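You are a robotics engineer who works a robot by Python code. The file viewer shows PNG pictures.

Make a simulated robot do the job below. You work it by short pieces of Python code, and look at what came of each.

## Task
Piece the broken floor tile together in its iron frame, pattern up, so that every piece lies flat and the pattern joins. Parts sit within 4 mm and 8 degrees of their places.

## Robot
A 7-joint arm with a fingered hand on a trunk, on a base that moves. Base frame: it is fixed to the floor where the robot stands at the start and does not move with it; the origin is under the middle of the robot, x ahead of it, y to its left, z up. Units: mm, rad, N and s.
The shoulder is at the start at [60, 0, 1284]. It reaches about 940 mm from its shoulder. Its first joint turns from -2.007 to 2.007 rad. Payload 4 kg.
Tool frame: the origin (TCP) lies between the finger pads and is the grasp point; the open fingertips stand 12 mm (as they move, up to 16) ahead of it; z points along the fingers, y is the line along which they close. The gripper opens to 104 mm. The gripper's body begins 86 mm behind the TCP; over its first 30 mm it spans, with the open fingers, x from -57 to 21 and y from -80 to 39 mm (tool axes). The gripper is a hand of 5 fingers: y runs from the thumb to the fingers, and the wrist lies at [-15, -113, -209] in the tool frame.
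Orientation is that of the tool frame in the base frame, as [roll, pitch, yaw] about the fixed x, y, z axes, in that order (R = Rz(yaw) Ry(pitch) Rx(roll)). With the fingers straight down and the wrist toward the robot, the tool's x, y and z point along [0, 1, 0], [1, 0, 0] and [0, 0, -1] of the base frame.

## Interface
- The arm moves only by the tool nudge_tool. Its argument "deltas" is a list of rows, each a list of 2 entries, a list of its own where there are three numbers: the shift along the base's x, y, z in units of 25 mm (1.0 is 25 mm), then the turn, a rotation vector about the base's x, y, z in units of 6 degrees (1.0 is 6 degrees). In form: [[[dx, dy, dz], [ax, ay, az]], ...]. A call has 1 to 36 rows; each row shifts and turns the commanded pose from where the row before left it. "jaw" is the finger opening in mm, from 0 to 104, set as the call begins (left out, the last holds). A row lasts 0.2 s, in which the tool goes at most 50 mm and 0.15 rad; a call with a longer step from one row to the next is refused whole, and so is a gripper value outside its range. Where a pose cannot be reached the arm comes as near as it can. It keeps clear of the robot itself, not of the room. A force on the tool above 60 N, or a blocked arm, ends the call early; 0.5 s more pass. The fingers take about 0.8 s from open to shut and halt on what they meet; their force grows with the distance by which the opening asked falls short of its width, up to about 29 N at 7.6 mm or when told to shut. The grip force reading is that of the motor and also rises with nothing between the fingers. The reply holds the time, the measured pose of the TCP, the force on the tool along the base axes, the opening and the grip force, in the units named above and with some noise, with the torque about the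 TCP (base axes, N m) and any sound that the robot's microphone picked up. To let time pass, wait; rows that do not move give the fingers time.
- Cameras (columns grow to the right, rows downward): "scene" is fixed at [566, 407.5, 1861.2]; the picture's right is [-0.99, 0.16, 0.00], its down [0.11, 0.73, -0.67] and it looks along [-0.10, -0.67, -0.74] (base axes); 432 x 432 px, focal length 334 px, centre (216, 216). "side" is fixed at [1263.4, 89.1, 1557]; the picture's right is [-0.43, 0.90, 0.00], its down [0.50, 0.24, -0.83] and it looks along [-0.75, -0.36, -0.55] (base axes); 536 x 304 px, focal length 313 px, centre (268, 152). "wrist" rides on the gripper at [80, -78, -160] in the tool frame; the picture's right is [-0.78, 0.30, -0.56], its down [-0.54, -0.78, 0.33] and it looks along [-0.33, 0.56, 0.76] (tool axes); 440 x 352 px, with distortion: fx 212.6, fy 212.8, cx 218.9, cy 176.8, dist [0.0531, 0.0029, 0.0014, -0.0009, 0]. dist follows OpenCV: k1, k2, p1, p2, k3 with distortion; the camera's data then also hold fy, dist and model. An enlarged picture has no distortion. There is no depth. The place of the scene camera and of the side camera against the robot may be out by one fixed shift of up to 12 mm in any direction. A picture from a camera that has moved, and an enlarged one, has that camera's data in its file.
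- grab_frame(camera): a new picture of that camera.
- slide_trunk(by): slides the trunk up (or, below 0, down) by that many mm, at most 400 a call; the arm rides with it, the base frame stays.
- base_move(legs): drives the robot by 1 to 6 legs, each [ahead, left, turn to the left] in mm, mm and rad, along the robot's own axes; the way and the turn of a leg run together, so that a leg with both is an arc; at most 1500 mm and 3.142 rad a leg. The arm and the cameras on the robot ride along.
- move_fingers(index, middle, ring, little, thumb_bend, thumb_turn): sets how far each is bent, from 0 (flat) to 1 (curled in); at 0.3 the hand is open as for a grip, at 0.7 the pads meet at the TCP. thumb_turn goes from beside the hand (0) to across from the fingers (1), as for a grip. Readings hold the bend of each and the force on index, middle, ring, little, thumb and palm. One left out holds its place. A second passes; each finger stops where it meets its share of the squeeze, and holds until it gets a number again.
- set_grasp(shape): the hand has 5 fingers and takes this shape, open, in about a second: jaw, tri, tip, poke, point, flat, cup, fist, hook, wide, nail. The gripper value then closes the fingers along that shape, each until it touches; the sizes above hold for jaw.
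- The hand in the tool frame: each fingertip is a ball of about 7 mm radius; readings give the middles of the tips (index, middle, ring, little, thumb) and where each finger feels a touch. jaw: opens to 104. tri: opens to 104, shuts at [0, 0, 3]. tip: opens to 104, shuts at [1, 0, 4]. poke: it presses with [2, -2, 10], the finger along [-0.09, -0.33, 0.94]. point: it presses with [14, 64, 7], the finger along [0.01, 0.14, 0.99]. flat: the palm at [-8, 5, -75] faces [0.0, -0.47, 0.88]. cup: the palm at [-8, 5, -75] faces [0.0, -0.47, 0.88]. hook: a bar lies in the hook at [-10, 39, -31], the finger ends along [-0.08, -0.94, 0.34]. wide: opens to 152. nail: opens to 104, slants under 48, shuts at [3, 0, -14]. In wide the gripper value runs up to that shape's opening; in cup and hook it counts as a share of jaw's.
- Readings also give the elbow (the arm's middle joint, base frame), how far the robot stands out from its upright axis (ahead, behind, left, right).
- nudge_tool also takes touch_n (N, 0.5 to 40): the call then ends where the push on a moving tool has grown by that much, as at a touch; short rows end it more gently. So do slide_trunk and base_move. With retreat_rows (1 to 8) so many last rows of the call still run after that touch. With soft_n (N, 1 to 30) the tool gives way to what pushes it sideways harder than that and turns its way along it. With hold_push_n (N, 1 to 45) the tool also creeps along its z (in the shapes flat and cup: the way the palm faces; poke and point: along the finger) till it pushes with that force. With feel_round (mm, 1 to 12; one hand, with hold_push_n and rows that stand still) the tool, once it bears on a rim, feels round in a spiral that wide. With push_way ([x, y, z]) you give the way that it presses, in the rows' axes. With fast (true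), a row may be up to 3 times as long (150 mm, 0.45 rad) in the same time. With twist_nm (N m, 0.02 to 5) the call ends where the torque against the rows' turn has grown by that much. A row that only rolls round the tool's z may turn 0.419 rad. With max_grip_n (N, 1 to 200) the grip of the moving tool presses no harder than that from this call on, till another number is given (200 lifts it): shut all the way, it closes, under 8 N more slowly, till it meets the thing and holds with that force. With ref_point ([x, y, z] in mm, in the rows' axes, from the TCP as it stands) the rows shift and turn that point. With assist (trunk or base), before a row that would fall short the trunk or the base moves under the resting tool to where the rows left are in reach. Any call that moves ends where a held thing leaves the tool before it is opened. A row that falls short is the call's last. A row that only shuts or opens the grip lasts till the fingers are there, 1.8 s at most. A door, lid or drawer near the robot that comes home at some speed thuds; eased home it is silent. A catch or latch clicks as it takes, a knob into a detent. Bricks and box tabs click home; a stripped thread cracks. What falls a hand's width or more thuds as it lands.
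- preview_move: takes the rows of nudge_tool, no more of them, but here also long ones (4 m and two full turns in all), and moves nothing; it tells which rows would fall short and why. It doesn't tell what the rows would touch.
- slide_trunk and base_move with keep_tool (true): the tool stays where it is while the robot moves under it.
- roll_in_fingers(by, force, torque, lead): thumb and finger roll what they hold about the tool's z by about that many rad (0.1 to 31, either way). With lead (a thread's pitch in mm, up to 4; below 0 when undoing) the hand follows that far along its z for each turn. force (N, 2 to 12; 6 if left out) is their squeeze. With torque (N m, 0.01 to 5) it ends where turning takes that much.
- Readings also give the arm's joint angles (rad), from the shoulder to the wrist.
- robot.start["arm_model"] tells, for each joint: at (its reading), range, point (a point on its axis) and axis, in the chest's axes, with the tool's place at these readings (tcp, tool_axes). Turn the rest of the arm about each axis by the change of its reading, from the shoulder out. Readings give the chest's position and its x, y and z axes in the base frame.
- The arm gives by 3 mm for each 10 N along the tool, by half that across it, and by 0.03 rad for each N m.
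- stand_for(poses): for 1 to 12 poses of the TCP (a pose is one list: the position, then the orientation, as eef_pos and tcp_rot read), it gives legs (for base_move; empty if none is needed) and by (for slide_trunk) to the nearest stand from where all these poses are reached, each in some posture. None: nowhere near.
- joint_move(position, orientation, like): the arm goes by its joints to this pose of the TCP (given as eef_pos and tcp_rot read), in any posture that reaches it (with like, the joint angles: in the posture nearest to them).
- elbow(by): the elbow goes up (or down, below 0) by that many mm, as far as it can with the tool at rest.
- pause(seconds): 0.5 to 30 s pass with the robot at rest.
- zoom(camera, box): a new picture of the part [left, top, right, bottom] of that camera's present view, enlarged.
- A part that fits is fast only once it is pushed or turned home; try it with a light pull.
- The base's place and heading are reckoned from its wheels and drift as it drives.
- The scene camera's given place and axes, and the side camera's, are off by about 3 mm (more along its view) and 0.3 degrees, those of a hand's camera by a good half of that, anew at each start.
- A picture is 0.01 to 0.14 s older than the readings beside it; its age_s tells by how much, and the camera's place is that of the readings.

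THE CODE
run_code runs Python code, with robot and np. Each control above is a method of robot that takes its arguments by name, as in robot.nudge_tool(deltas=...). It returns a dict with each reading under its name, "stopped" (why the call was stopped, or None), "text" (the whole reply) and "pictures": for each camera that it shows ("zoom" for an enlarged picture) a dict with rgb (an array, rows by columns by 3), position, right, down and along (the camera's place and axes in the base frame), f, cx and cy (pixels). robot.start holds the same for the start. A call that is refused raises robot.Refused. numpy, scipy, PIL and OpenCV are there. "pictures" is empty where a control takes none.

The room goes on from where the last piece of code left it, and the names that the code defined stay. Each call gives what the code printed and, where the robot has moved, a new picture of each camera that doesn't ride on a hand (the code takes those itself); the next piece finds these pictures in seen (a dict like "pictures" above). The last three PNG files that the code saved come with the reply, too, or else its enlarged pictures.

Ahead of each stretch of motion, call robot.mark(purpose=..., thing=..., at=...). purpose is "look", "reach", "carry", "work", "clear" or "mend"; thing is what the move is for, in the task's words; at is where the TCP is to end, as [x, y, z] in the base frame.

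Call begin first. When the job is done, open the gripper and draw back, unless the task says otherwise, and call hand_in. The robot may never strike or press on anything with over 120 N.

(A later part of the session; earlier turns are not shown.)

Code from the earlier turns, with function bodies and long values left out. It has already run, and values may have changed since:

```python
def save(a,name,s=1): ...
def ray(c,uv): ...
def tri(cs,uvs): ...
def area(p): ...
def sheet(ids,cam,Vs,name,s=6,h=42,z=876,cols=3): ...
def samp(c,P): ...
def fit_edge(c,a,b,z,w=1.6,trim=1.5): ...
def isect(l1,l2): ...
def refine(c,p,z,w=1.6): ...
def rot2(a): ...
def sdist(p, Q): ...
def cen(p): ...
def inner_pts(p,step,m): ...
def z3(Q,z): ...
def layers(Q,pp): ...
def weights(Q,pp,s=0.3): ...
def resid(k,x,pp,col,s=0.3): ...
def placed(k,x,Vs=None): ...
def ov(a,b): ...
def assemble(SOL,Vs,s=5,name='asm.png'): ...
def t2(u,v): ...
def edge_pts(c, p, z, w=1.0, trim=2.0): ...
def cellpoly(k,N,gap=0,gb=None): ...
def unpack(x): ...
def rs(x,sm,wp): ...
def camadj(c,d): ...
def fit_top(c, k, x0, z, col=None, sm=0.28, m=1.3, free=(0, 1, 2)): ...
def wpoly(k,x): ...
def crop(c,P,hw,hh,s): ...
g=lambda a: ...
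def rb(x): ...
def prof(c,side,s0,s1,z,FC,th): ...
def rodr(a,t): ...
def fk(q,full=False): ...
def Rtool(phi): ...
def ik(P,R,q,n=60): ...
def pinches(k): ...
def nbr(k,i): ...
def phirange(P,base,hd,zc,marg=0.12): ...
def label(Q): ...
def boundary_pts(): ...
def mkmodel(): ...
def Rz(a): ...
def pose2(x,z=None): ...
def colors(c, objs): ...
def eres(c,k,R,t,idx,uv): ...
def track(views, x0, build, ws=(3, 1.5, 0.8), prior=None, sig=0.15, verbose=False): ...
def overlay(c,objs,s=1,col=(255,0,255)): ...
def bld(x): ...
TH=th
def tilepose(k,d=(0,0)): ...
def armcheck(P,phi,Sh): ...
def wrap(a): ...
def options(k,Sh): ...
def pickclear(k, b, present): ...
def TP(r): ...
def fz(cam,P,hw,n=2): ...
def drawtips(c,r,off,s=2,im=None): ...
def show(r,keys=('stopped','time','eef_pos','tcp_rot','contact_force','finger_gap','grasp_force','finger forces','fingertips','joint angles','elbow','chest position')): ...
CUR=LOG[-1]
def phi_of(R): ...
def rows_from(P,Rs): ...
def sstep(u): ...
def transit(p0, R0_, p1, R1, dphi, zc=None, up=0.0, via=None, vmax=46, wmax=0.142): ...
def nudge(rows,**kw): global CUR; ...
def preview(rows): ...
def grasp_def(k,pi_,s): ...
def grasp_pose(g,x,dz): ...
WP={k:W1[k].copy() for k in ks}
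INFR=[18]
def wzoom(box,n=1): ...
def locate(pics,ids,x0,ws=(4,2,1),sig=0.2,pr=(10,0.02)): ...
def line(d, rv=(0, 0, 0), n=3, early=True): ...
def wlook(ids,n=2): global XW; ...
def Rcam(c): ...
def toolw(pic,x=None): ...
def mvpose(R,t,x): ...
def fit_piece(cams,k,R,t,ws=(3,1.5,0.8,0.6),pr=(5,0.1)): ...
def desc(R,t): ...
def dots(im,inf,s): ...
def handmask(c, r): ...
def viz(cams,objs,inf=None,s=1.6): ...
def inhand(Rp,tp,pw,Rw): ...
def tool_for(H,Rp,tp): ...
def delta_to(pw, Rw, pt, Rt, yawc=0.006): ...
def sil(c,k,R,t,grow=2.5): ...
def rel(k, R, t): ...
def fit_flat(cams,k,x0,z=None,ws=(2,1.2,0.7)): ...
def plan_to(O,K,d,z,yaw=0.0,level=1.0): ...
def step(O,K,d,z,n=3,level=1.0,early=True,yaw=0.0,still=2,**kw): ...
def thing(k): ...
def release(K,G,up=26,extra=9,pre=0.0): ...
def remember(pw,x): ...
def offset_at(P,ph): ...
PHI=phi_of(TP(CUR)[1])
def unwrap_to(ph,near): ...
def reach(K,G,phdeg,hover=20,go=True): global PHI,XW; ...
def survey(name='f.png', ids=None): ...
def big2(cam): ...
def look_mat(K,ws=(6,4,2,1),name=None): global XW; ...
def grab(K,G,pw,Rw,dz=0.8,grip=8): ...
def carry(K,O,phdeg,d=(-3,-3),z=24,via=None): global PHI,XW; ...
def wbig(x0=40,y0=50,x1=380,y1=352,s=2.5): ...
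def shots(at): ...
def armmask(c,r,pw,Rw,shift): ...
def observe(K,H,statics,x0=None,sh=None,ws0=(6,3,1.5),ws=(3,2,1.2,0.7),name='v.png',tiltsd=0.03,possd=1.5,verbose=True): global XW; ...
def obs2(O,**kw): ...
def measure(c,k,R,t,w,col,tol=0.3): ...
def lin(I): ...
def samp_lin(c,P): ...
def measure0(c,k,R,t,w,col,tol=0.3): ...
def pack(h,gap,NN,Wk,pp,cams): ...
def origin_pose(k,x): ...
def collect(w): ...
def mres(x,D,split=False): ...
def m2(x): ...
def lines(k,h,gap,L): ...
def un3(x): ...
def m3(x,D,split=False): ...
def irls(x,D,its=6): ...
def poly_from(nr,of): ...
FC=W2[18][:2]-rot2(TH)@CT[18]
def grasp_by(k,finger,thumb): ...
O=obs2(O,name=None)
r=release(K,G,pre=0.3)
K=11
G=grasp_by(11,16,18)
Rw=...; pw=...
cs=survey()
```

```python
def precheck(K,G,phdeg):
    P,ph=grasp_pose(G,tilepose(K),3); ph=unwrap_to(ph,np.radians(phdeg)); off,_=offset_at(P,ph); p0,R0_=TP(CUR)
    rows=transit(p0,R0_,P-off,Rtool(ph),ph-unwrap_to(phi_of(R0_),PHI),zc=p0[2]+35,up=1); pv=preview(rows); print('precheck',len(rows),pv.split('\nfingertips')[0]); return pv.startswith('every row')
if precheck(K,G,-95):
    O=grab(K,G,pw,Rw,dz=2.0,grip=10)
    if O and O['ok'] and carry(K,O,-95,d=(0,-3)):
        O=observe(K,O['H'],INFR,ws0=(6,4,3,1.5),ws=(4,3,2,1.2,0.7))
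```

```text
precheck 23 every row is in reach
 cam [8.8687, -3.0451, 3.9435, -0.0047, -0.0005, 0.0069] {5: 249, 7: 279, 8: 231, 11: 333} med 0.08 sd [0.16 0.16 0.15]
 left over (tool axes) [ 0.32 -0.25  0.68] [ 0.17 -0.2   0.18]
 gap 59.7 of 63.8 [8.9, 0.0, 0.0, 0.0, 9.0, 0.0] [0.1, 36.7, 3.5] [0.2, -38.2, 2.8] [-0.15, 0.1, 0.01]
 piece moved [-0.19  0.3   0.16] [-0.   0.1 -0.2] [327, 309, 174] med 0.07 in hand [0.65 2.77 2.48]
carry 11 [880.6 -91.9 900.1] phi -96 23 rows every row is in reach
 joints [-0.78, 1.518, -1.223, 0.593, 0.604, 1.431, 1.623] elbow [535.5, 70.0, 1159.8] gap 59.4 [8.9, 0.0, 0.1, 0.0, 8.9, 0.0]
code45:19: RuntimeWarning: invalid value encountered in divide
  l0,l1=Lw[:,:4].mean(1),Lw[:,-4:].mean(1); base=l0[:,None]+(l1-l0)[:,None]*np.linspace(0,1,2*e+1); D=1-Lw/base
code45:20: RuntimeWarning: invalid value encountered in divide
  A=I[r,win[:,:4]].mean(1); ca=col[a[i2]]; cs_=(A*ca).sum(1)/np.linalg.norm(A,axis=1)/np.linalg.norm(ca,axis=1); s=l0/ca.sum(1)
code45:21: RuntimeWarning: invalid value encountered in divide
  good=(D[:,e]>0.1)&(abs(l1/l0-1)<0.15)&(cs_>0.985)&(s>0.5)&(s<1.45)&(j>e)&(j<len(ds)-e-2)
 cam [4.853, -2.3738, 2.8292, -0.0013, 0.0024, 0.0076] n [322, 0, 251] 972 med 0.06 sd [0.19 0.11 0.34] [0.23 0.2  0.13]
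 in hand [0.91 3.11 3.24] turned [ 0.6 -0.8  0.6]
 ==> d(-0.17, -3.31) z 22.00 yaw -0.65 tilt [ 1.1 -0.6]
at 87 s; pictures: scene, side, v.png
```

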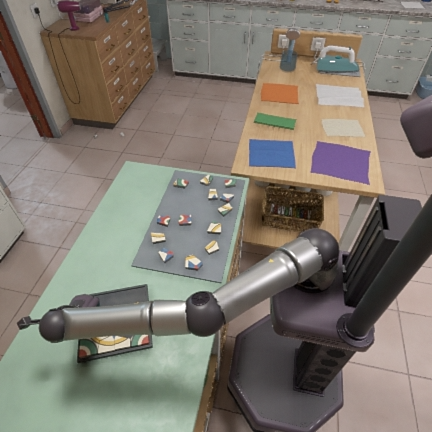

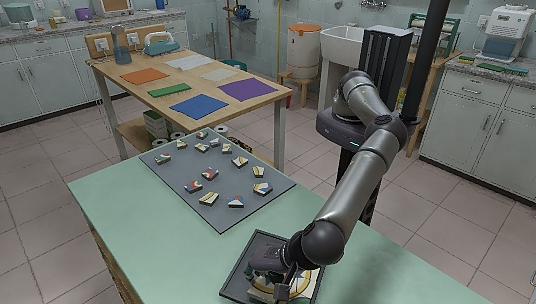

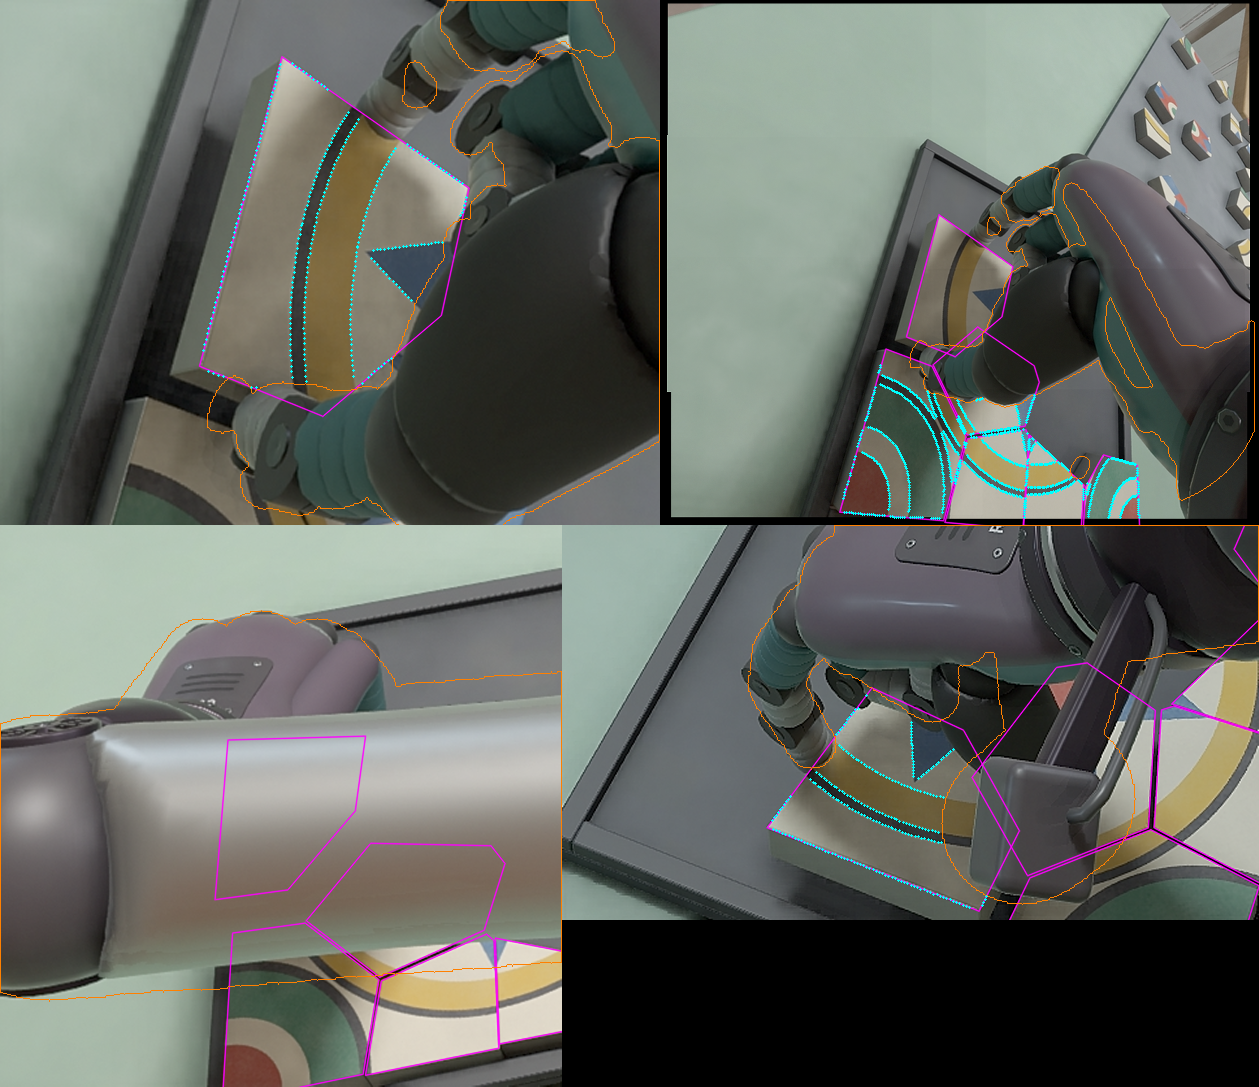

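```python
np.seterr(all='ignore')
r=step(O,K,(0.0,-1.8),11.5,n=3,still=1); O=obs2(O,name=None)
r=step(O,K,(0.0,0.6),10.4,n=2,touch_n=4); O=obs2(O)
```

```text
cmd [ -0.     1.54 -10.54] [-0.56 -1.08  0.66] read [  1.3   1.5 -10.8] F [0.0, -0.6, -1.3] ff [8.9, 0.1, 0.0, 0.0, 8.9, 0.0] gap 59.4
 cam [5.4209, -2.0981, 4.4189, -0.0016, 0.0017, 0.0061] n [318, 0, 266] 917 med 0.05 sd [0.18 0.11 0.32] [0.23 0.21 0.14]
 in hand [0.89 3.11 3.25] turned [ 0.   0.1 -0.1]
 ==> d(0.46, -1.90) z 11.49 yaw 0.05 tilt [-0.3  0.4]
 cmd [-0.56  2.45 -1.07] [ 0.37  0.31 -0.04] read [-2.1  2.3 -1.5] F [0.24, -0.72, -1.02] ff [9.2, 0.0, 0.1, 0.0, 8.8, 0.1] gap 59.3
 cam [4.0757, -3.9588, 3.6605, 0.0011, 0.0011, 0.0078] n [303, 0, 252] 933 med 0.06 sd [0.18 0.11 0.32] [0.25 0.21 0.15]
 in hand [1.01 3.19 3.17] turned [0.1 0.6 0.3]
 ==> d(-0.54, 0.33) z 10.75 yaw -0.26 tilt [-0.5 -0.3]
at 89 s; pictures: scene, side, v.png
```

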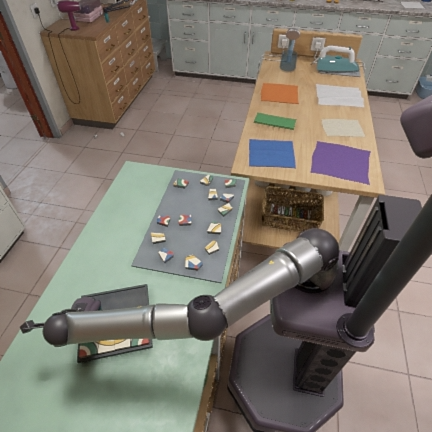

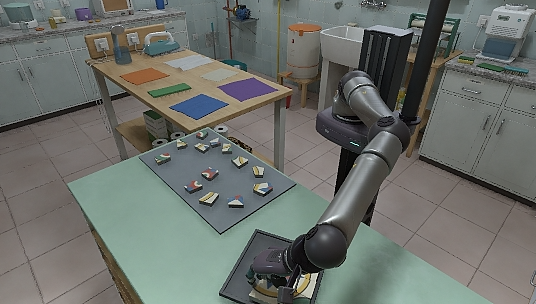

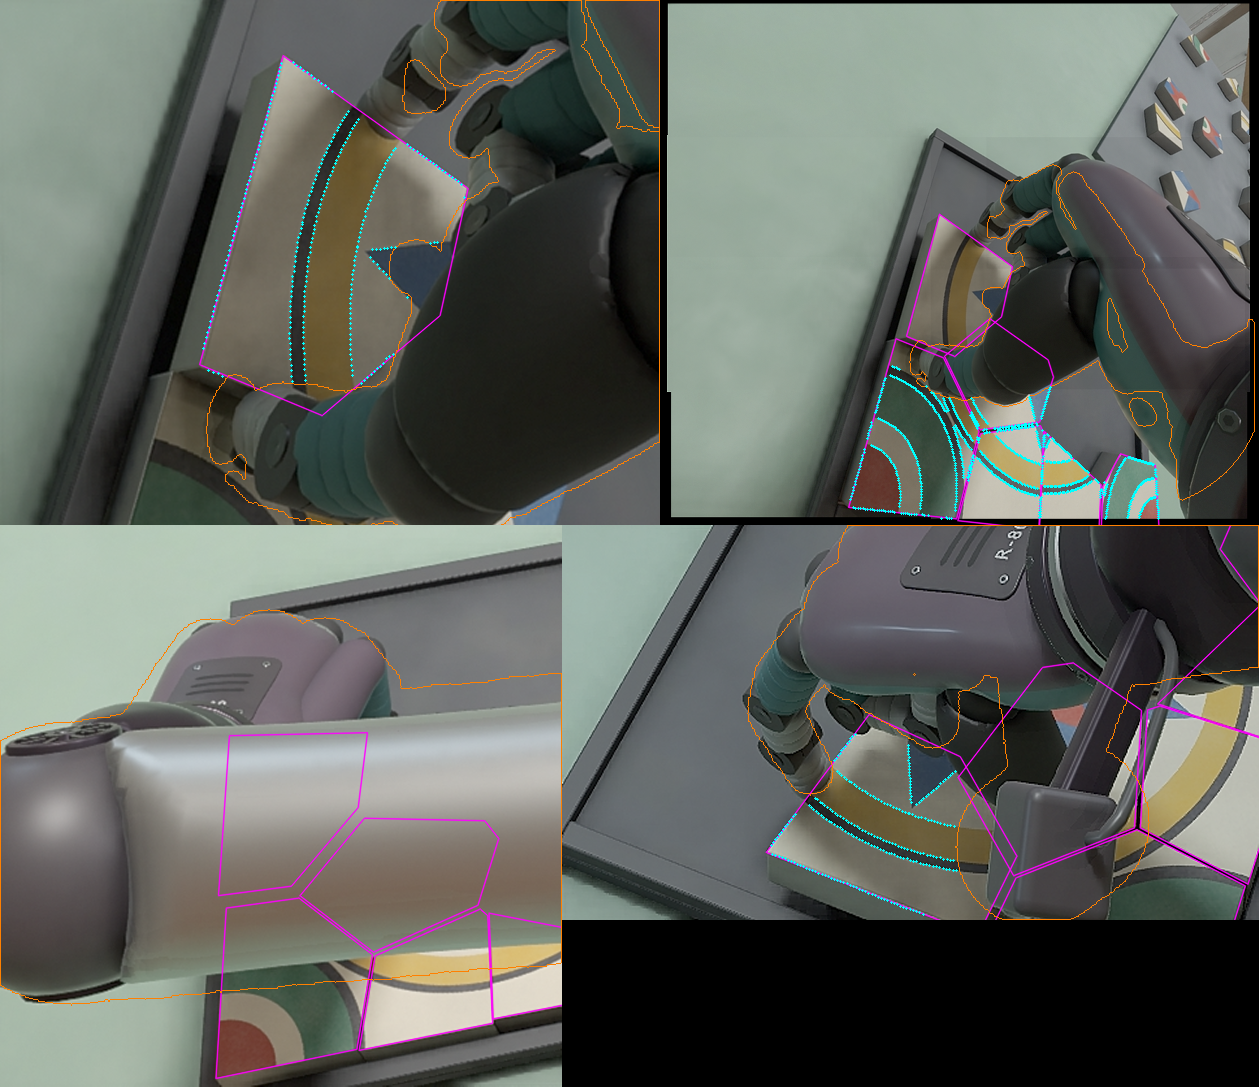

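```python
def next_piece(k,finger,thumb,pick,place):
    global K,G,pw,Rw,PLACE,cs
    K=k; G=grasp_by(k,finger,thumb); PLACE=place
    ok=reach(K,G,pick,hover=20)
    if ok:
        pw,Rw,wb=look_mat(K,name='w1.png'); P,ph=grasp_pose(G,WP[K],2.2); print(' to go',(P-pw).round(1),np.degrees(wrap(ph-phi_of(Rw))).round(1)); precheck(K,G,place)
    cs=survey()
r=release(K,G,pre=0.3)
next_piece(1,7,0,55,-93)
```

```text
reach 1 [ 537.1 -264.4  893.7] phi 55 23 rows every row is in reach
 joints [1.285, 1.164, 1.096, 1.906, -0.513, 0.737, -1.407] elbow [187.4, -386.6, 1286.4] tips [0.0, 38.0, 3.6] [0.0, -37.6, 2.9] gap 62.9
 cam [7.4191, -5.7867, 4.4194, -0.0014, -0.0014, 0.0068] {1: 278, 2: 27} med 0.08 sd [0.41 0.6  0.51]
 to go [  1.4   0.6 -17.7] -0.1
precheck 24 every row is in reach
  piece 18 d( 0.01,-0.16) yaw -0.05 | free fit z -0.03 tilt [-0.1  0.1] n [451, 233] med 0.08
  piece 14 d(-0.35, 0.57) yaw -0.27 | free fit z -0.07 tilt [-0.1  0.5] n [241, 241] med 0.06
  piece  0 d(-0.09,-0.70) yaw -0.57 | free fit z -0.10 tilt [-0.1 -0.2] n [205, 205] med 0.05
  piece 10 d(-1.02, 0.41) yaw  0.38 | free fit z -0.05 tilt [ 0.1 -0.6] n [225, 230] med 0.07
  piece  4 d(-0.53,-0.13) yaw  0.02 | free fit z -0.05 tilt [-0.2  0.2] n [365, 364] med 0.07
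  piece 11 d( 0.06,-0.41) yaw  0.07 | free fit z -0.06 tilt [-0.2  0.2] n [400, 354] med 0.06
at 97 s; pictures: scene, side, w1.png, f.png
```

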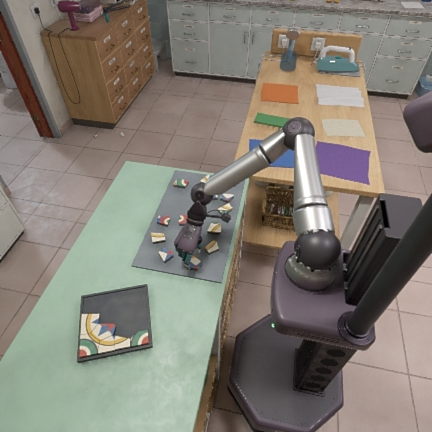

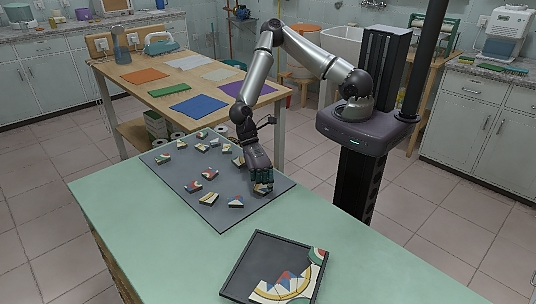

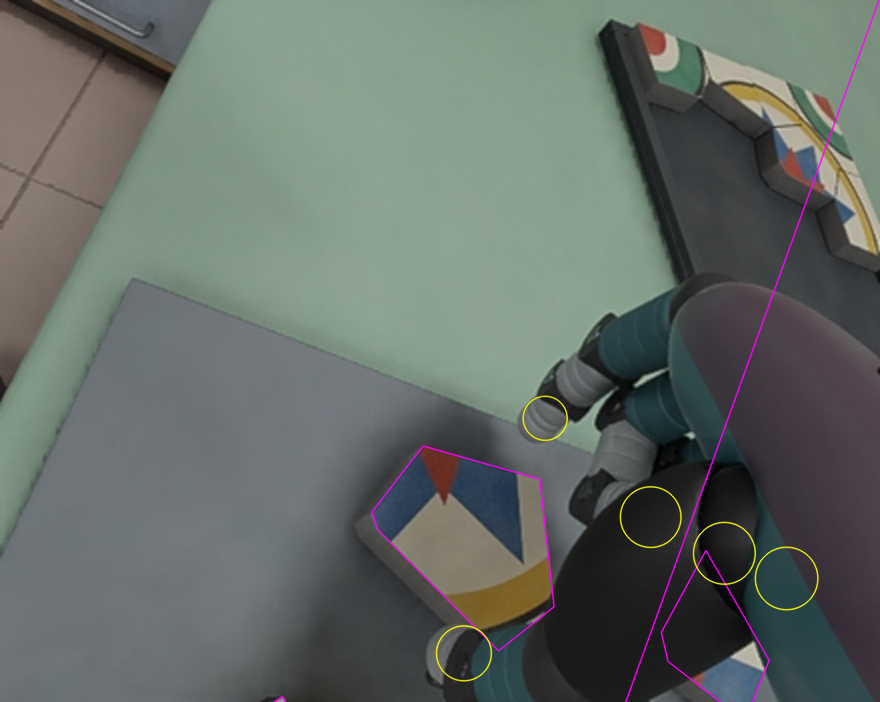

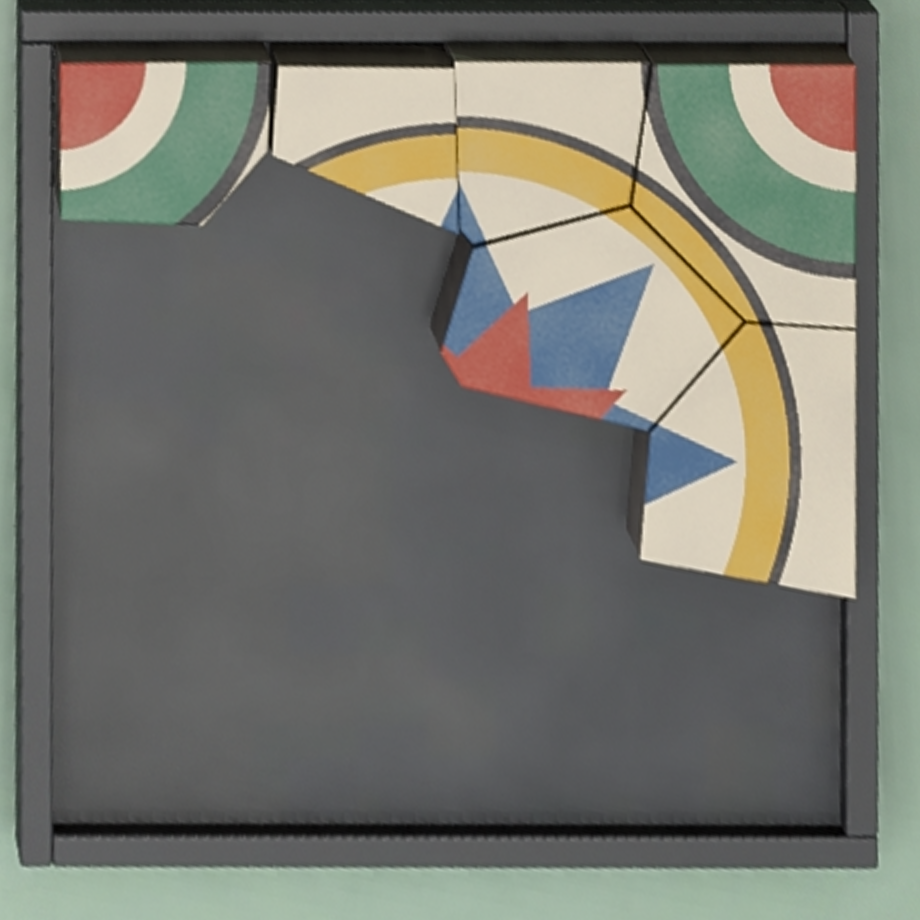

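```python
def sep(a,b):
    # gap between convex polygons (below 0: overlap)
    def one(a,b):
        t=np.roll(a,-1,0)-a; t/=np.linalg.norm(t,axis=1)[:,None]; n=np.stack([t[:,1],-t[:,0]],1)
        return ((b[None]-a[:,None])*n[:,None]).sum(-1).min(1).max()
    return max(one(a,b),one(b,a))
RIM=np.array([100.05,100.1,100.45,99.95])
def gaps(K,x):
    p=wpoly(K,x); g={j:sep(p,wpoly(j,WP[j])) for j in INFR if j!=K}; g={j:v for j,v in g.items() if v<8}
    q=(p-FC)@rot2(TH)
    for nm,v in zip(('R','T','L','B'),RIM-[q[:,0].max(),q[:,1].max(),-q[:,0].min(),-q[:,1].min()]):
        if v<8: g[nm]=v
    return g
def fmt(g): return ' '.join('%s:%.1f'%(k,v) for k,v in g.items())
def flat(O): return np.r_[O['t'][:2],np.arctan2(O['R'][1,0],O['R'][0,0])]
def approach(K,rmax=3.0,rim=False):
    best=None
    for dx in np.arange(-4,4.1,0.25):
        for dy in np.arange(-4,4.1,0.25):
            if np.hypot(dx,dy)>rmax: continue
            g=gaps(K,tilepose(K,(dx,dy))); v=min([min(v,2.3) for j,v in g.items() if rim or not isinstance(j,str)])-0.12*np.hypot(dx,dy)
            if best is None or v>best[0]: best=(v,(dx,dy),g)
    print(' approach',best[1],fmt(best[2])); return best[1]
def obs2(O,**kw):
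    O=observe(K,O['H'],INFR,ws0=(3,1.5),ws=(2.5,1.5,0.8),possd=0.7,tiltsd=0.02,**kw); print(' gaps',fmt(gaps(K,flat(O)))); return O
def fetch(dz=2.2,grip=8,rmax=3.0,rim=False,via=None):
    global O,AP
    AP=approach(K,rmax,rim); O=grab(K,G,pw,Rw,dz=dz,grip=grip)
    if O and O['ok'] and carry(K,O,PLACE,d=AP,z=24,via=via):
        O=observe(K,O['H'],INFR,ws0=(6,4,3,1.5),ws=(4,3,2,1.2,0.7)); return True
    return False
def zmin(O,tip):
    # lowest top height at which that fingertip clears a neighbour
    return (12.8 if tip=='thumb' else 14.0)-O['H'][1][2]
if fetch():
    print(zmin(O,'thumb'))
```

```text
approach (np.float64(-2.0), np.float64(-2.0)) 14:3.5 0:2.2 10:1.4 4:1.4
 cam [7.1315, -6.2737, 3.6918, 0.0016, 0.0021, 0.0099] {1: 234, 2: 30} med 0.08 sd [0.36 0.53 0.51]
 left over (tool axes) [ 0.27 -0.95  0.7 ] [-0.09 -0.29 -0.21]
 gap 41.6 of 47.2 [6.4, 0.1, 0.1, 0.0, 6.5, 0.1] [0.2, 26.9, 4.5] [0.0, -30.7, 3.0] [-0.07, 0.07, 0.01]
 piece moved [-0.1  -0.6   0.16] [-0.2 -0.  -0.1] [213, 147, 106] med 0.12 in hand [-0.1  -2.78  2.68]
carry 1 [769.4 -55.4 900. ] phi -92 24 rows every row is in reach
 joints [-1.229, 1.546, -1.417, 1.274, 0.867, 1.246, 1.363] elbow [441.4, 197.5, 1161.0] gap 40.1 [7.2, 0.0, 0.0, 0.0, 7.3, 0.0]
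 cam [5.0261, -3.1115, 3.6496, 0.0004, 0.0022, 0.0054] n [176, 0, 255] 1582 med 0.05 sd [0.13 0.06 0.19] [0.23 0.15 0.13]
 in hand [-0.79 -3.04  2.83] turned [ 0.9 -0.6 -0.5]
 ==> d(-1.44, 0.89) z 22.46 yaw 0.33 tilt [ 1.2 -1. ]
9.967331341966121
at 106 s; pictures: scene, side, v.png
```

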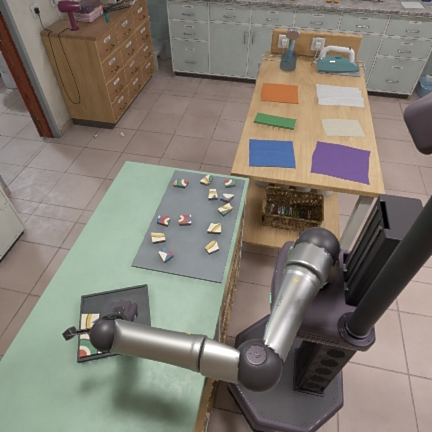

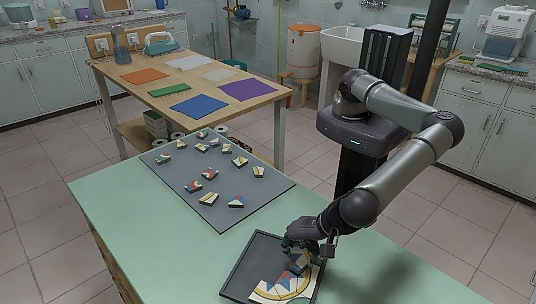

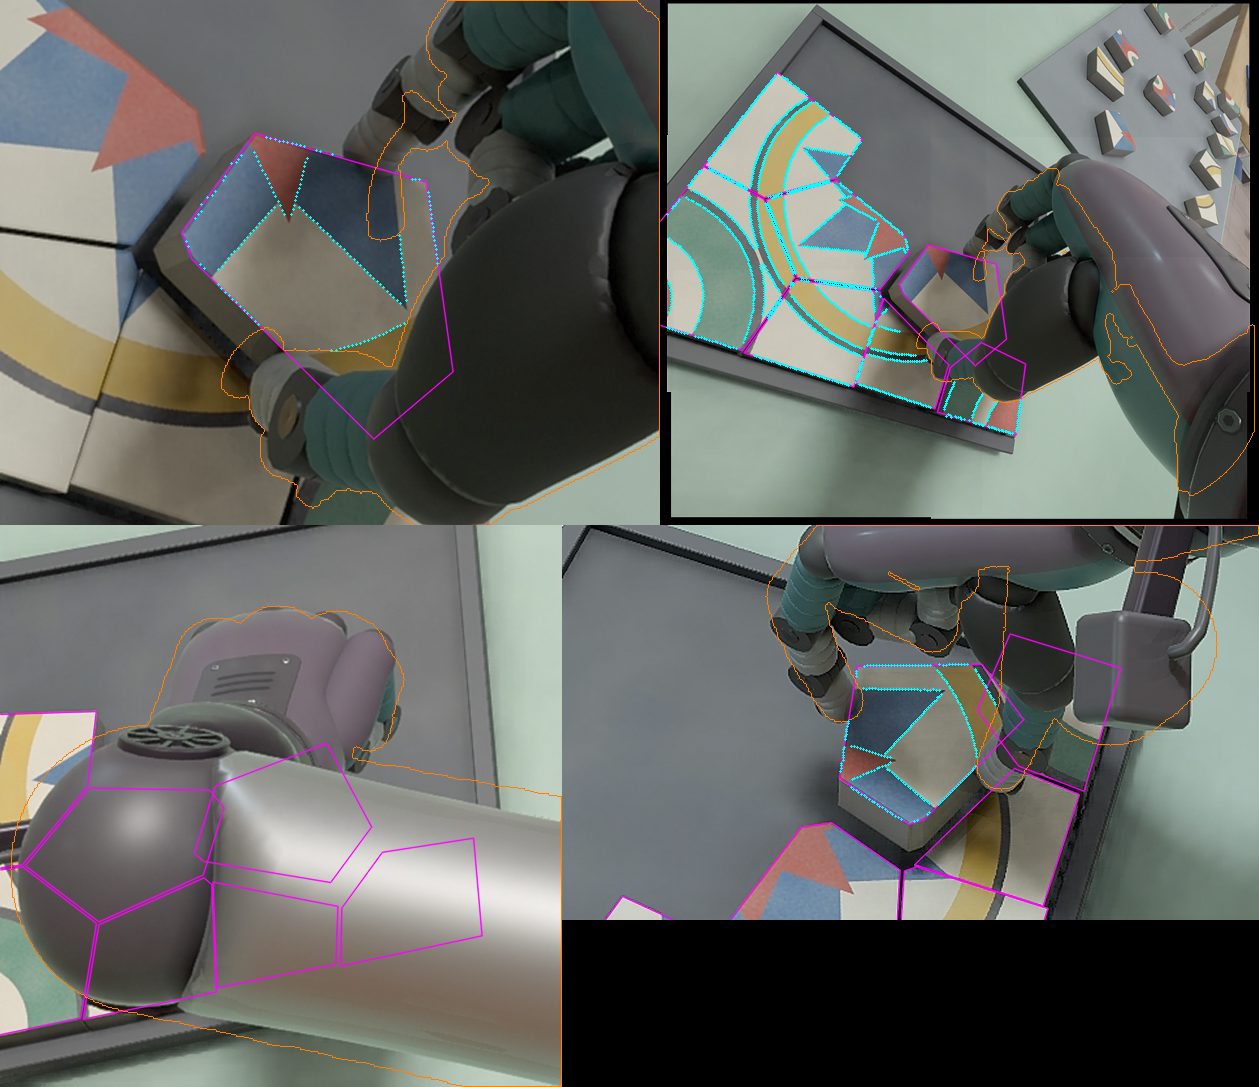

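```python
def seat(tip,final=(0.3,0.7),z=None,ap=None):
    global O
    zf=zmin(O,tip)+0.9 if z is None else z
    r=step(O,K,AP if ap is None else ap,zf+0.7,n=3,still=1,touch_n=4); O=obs2(O,name=None)
    if r['stopped']: return False
    r=step(O,K,final,zf,n=2,touch_n=6); O=obs2(O)
    return True
seat('thumb',(0.2,0.7))
```

```text
cmd [ -0.49  -2.87 -10.83] [-0.99 -1.18 -0.32] read [-1.8 -1.5 -9.4] F [-0.1, -0.1, -0.9] ff [7.3, 0.0, 0.0, 0.0, 7.3, 0.1] gap 40.1
 cam [4.6012, -4.6735, 2.8767, -0.0001, 0.0021, 0.0062] n [168, 0, 255] 1578 med 0.05 sd [0.11 0.06 0.17] [0.21 0.14 0.12]
 in hand [-0.88 -2.99  2.92] turned [ 0.2 -0.1  0.1]
 ==> d(-2.42, -2.31) z 12.57 yaw -0.13 tilt [-0.  -0.4]
 gaps 14:4.0 0:2.7 10:1.2 4:1.7
 cmd [ 2.47  3.16 -1.68] [-0.44  0.03  0.13] read [ 3.5  1.6 -1.8] F [0.29, -0.11, -0.86] ff [7.2, 0.0, 0.1, 0.0, 7.3, 0.0] gap 40.1
 cam [4.7494, -2.2911, 3.7211, 0.0006, 0.0021, 0.0074] n [172, 0, 257] 1560 med 0.05 sd [0.11 0.06 0.17] [0.21 0.14 0.12]
 in hand [-0.81 -3.02  2.79] turned [-0.   0.2 -0. ]
 ==> d(-0.10, 0.25) z 10.64 yaw -0.09 tilt [-0.3  0.2]
 gaps 14:0.6 0:-0.6 10:1.3 4:0.2
at 108 s; pictures: scene, side, v.png
```

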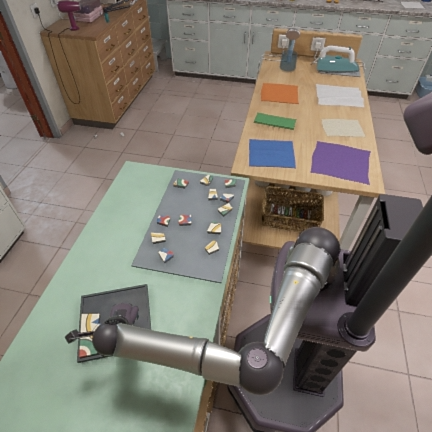

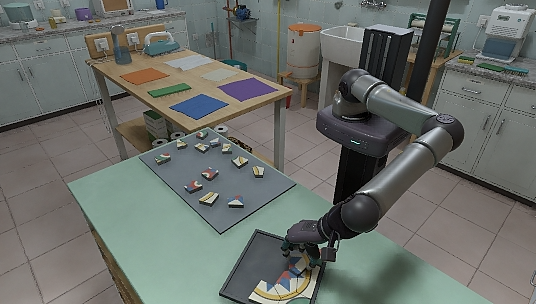

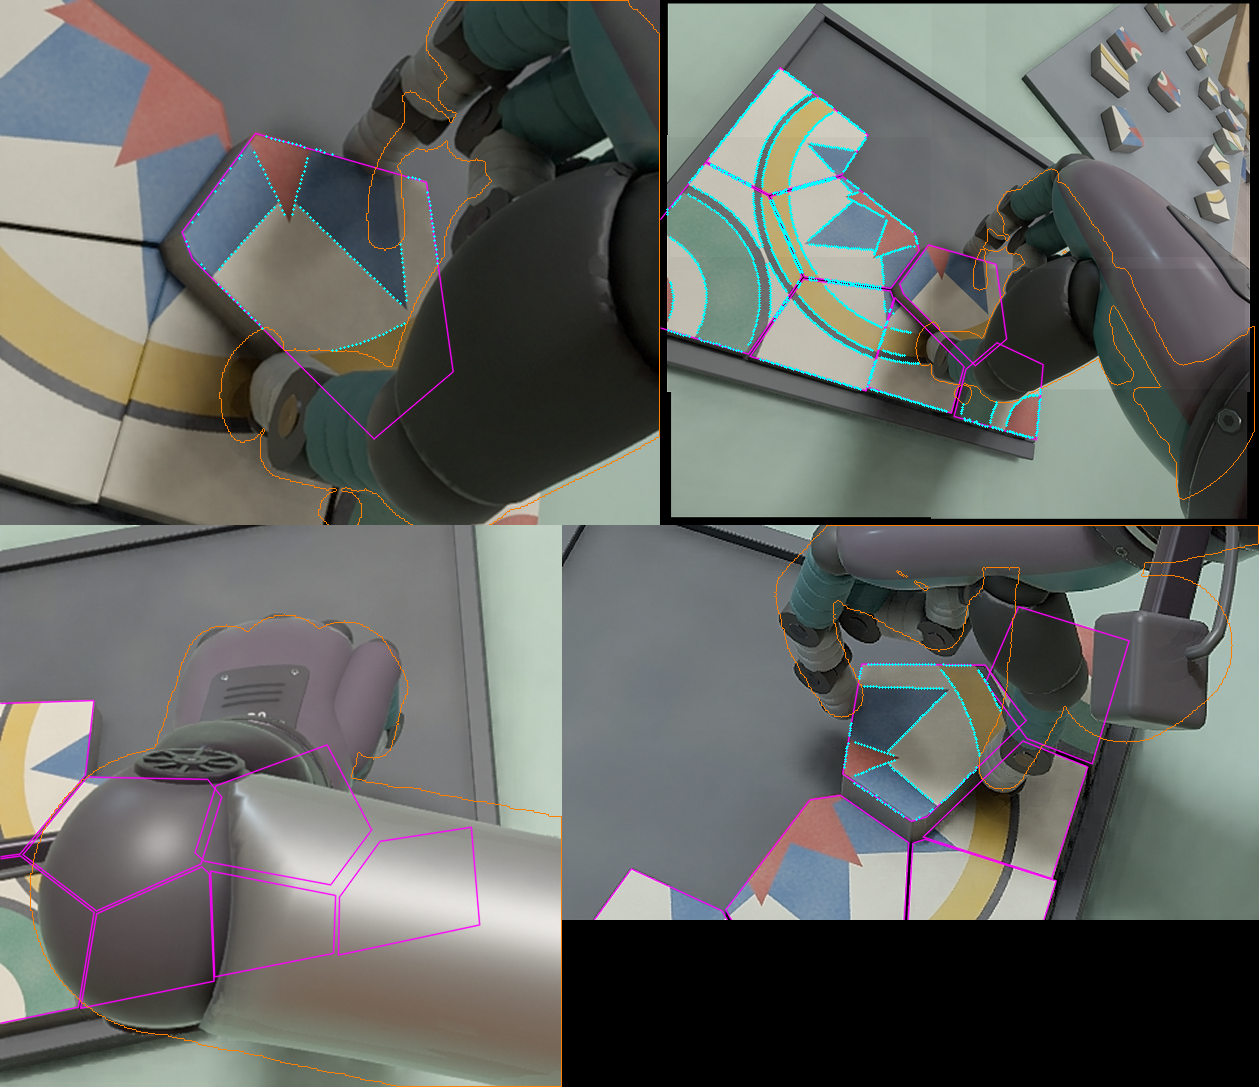

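```python
r=release(K,G,pre=0.3)
next_piece(8,11,7,-20,-1)
```

```text
reach 8 [ 628.  -483.8  894. ] phi -20 13 rows every row is in reach
 joints [0.124, 0.979, -0.609, 1.559, 1.627, 0.698, -1.717] elbow [465.6, -207.2, 1341.8] tips [-1.3, 36.4, 4.0] [-0.2, -38.0, 2.8] gap 60.4
 cam [7.4643, -3.2952, 2.608, 0.0019, 0.0002, 0.0102] {5: 288, 8: 238} med 0.11 sd [0.58 0.5  0.33]
 to go [ -0.1   0.6 -19.2] 0.0
precheck 14 every row is in reach
  piece 18 d( 0.00,-0.16) yaw -0.05 | free fit z -0.04 tilt [-0.1  0.1] n [451, 233] med 0.08
  piece 14 d(-0.33, 0.58) yaw -0.24 | free fit z -0.06 tilt [-0.   0.5] n [242, 242] med 0.06
  piece  0 d(-0.05,-0.25) yaw  0.18 | free fit z -0.13 tilt [-0.1  0.1] n [196, 197] med 0.05
  piece 10 d(-1.09, 0.49) yaw  0.28 | free fit z -0.05 tilt [ 0.1 -0.5] n [224, 230] med 0.06
  piece  4 d(-0.54,-0.12) yaw  0.02 | free fit z -0.08 tilt [-0.3  0.2] n [365, 364] med 0.07
  piece 11 d( 0.06,-0.41) yaw  0.07 | free fit z -0.06 tilt [-0.2  0.2] n [400, 354] med 0.06
  piece  1 d(-2.04, 0.37) yaw  0.16 | free fit z -0.06 tilt [-0.  -0.2] n [296, 297] med 0.05
at 114 s; pictures: scene, side, w1.png, f.png
```

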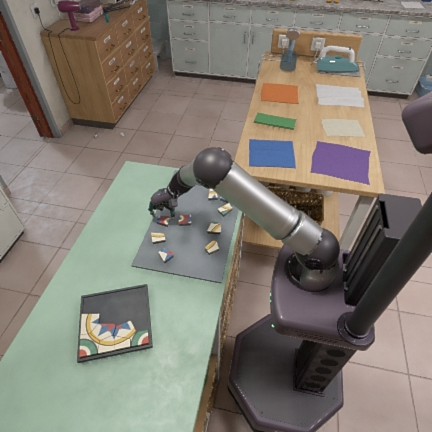

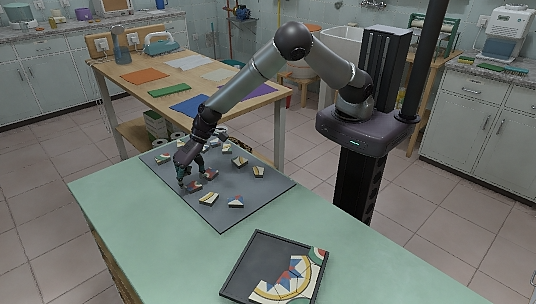

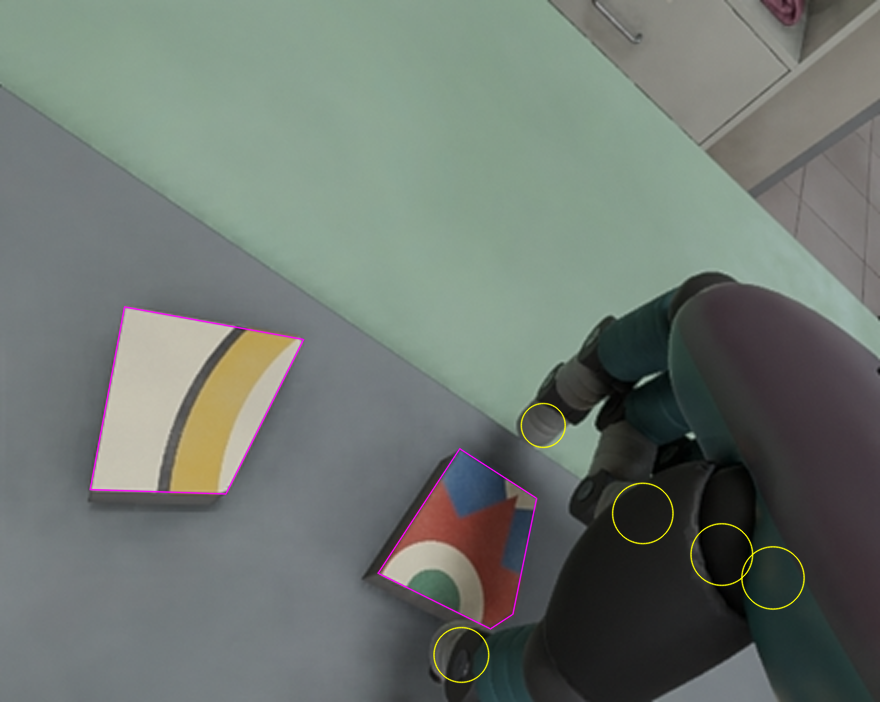

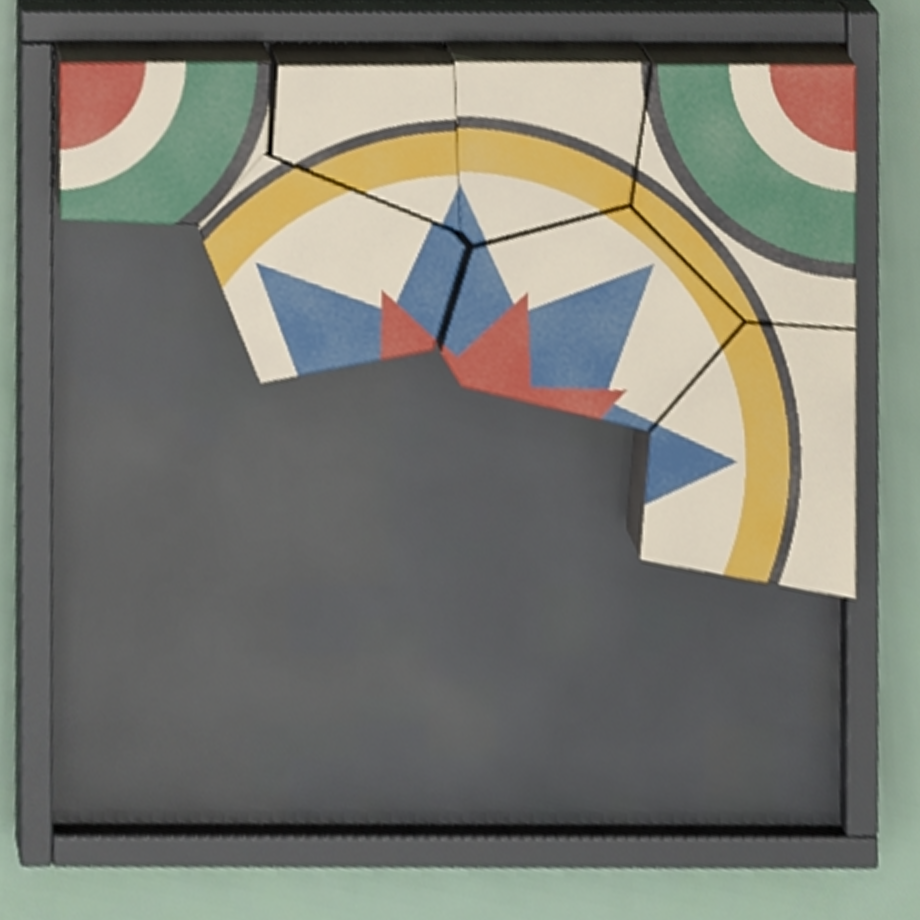

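```python
if fetch(dz=2.5): print(zmin(O,'index'))
```

```text
approach (np.float64(-2.0), np.float64(-1.75)) 4:2.5 11:2.5
 cam [6.1547, -2.7108, 4.1812, 0.0018, -0.0005, 0.0101] {5: 288, 8: 213} med 0.10 sd [0.52 0.43 0.33]
 left over (tool axes) [-1.57  0.87  0.65] [ 0.04  0.44 -0.06]
 gap 41.7 of 46.1 [7.0, 0.0, 0.1, 0.0, 7.1, 0.0] [0.3, 26.9, 3.8] [0.2, -30.4, 2.6] [-0.02, -0.07, 0.2]
 piece moved [-2.28  1.17  0.35] [-0.4 -0.1 -0.3] [198, 218, 213] med 0.14 in hand [-1.1  -2.65  2.55]
carry 8 [ 828.  -100.9  900.3] phi -0 13 rows every row is in reach
 joints [-0.6, 0.941, -0.475, 1.536, 1.471, 0.333, -1.271] elbow [487.6, -2.0, 1354.4] gap 41.5 [7.3, 0.1, 0.0, 0.0, 7.3, 0.0]
 cam [4.434, -4.5368, 4.1927, -0.0019, -0.0001, 0.0061] n [178, 196, 96] 1743 med 0.05 sd [0.04 0.05 0.07] [0.21 0.25 0.12]
 in hand [-1.73 -2.11  2.76] turned [-0.5  1.8 -0.8]
 ==> d(-0.91, -2.50) z 22.71 yaw 0.92 tilt [-0.3 -1.4]
11.237678790552668
at 121 s; pictures: scene, side, v.png
```

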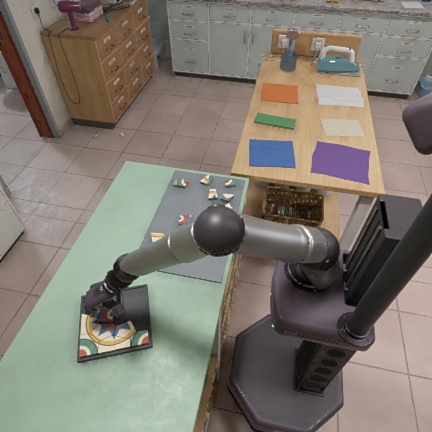

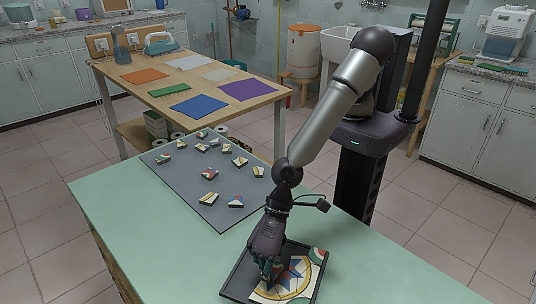

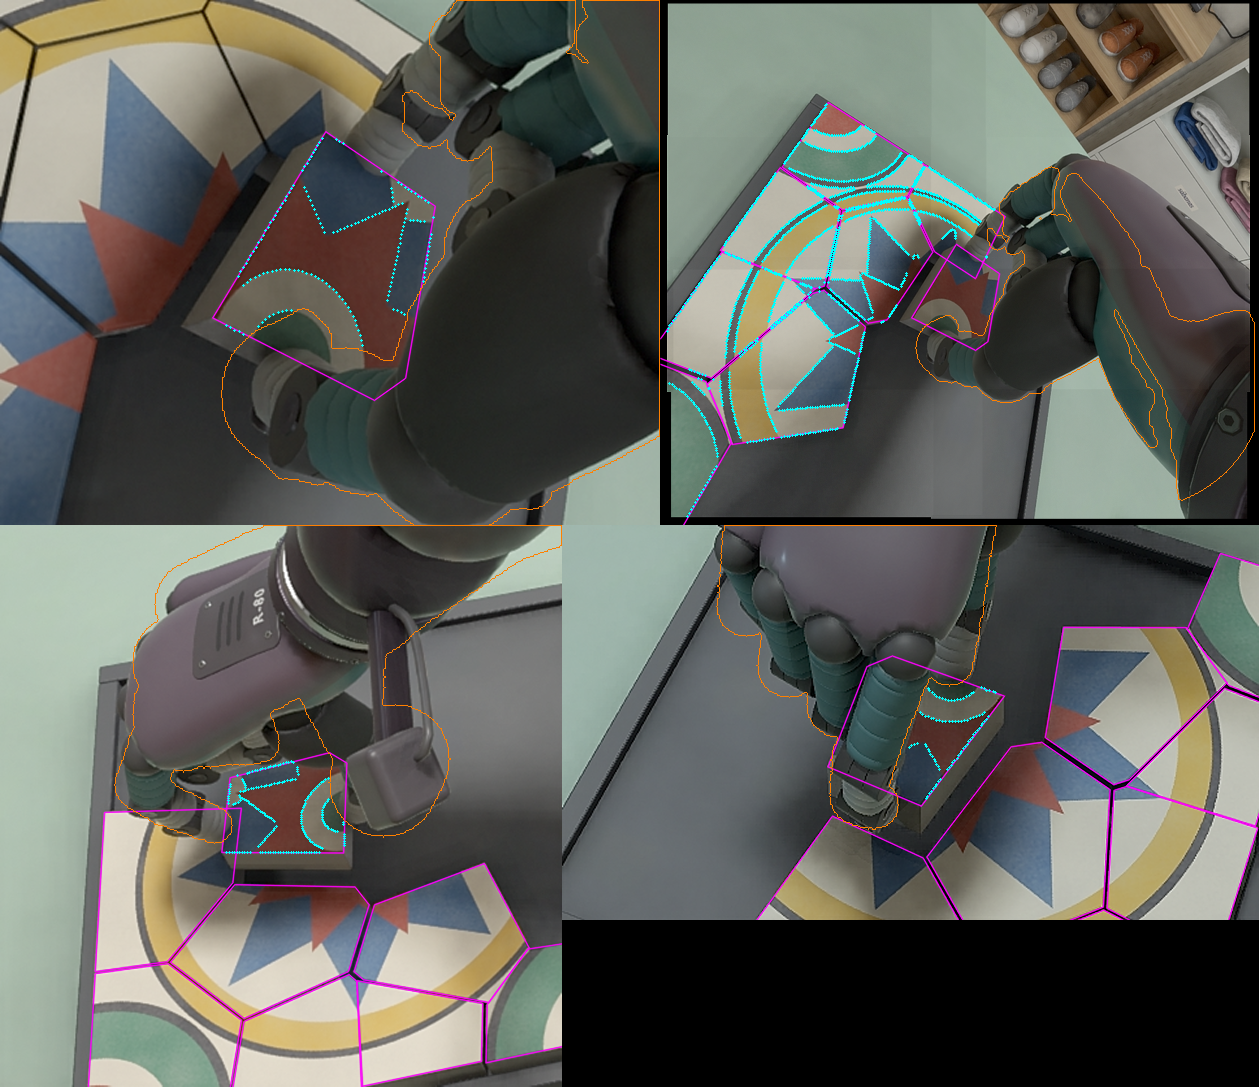

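```python
seat('index',(0.7,0.7))
```

```text
cmd [-1.09  0.73 -9.93] [-1.38  0.28 -0.92] read [ -1.4   1.7 -12.3] F [-0.1, 0.0, 0.0] ff [7.4, 0.0, 0.0, 0.1, 7.3, 0.0] gap 41.5
 cam [3.4299, -3.5095, 5.3779, -0.0048, -0.0008, 0.0066] n [175, 173, 92] 1749 med 0.06 sd [0.04 0.05 0.08] [0.29 0.25 0.12]
 in hand [-1.72 -2.11  2.76] turned [-0.1  0.5  0. ]
 ==> d(-2.10, -1.97) z 12.82 yaw 0.05 tilt [ 0.  -0.4]
 gaps 4:2.7 11:2.6
 cmd [ 2.67  2.82 -0.7 ] [-0.39  0.   -0.05] read [3.1 1.9 0.1] F [-0.23, -0.03, -0.07] ff [7.1, 0.0, 0.1, 0.1, 7.7, 0.0] gap 41.5
 cam [3.7115, -4.3889, 4.0134, -0.0005, 0.0027, 0.0044] n [175, 162, 91] 1713 med 0.07 sd [0.04 0.06 0.09] [0.31 0.28 0.14]
 in hand [-1.84 -2.1   2.75] turned [-0.2  0.7 -0.2]
 ==> d(1.04, 0.04) z 11.86 yaw 0.20 tilt [-0.4 -0.6]
 gaps 4:-0.0 11:-0.4
at 123 s; pictures: scene, side, v.png
```

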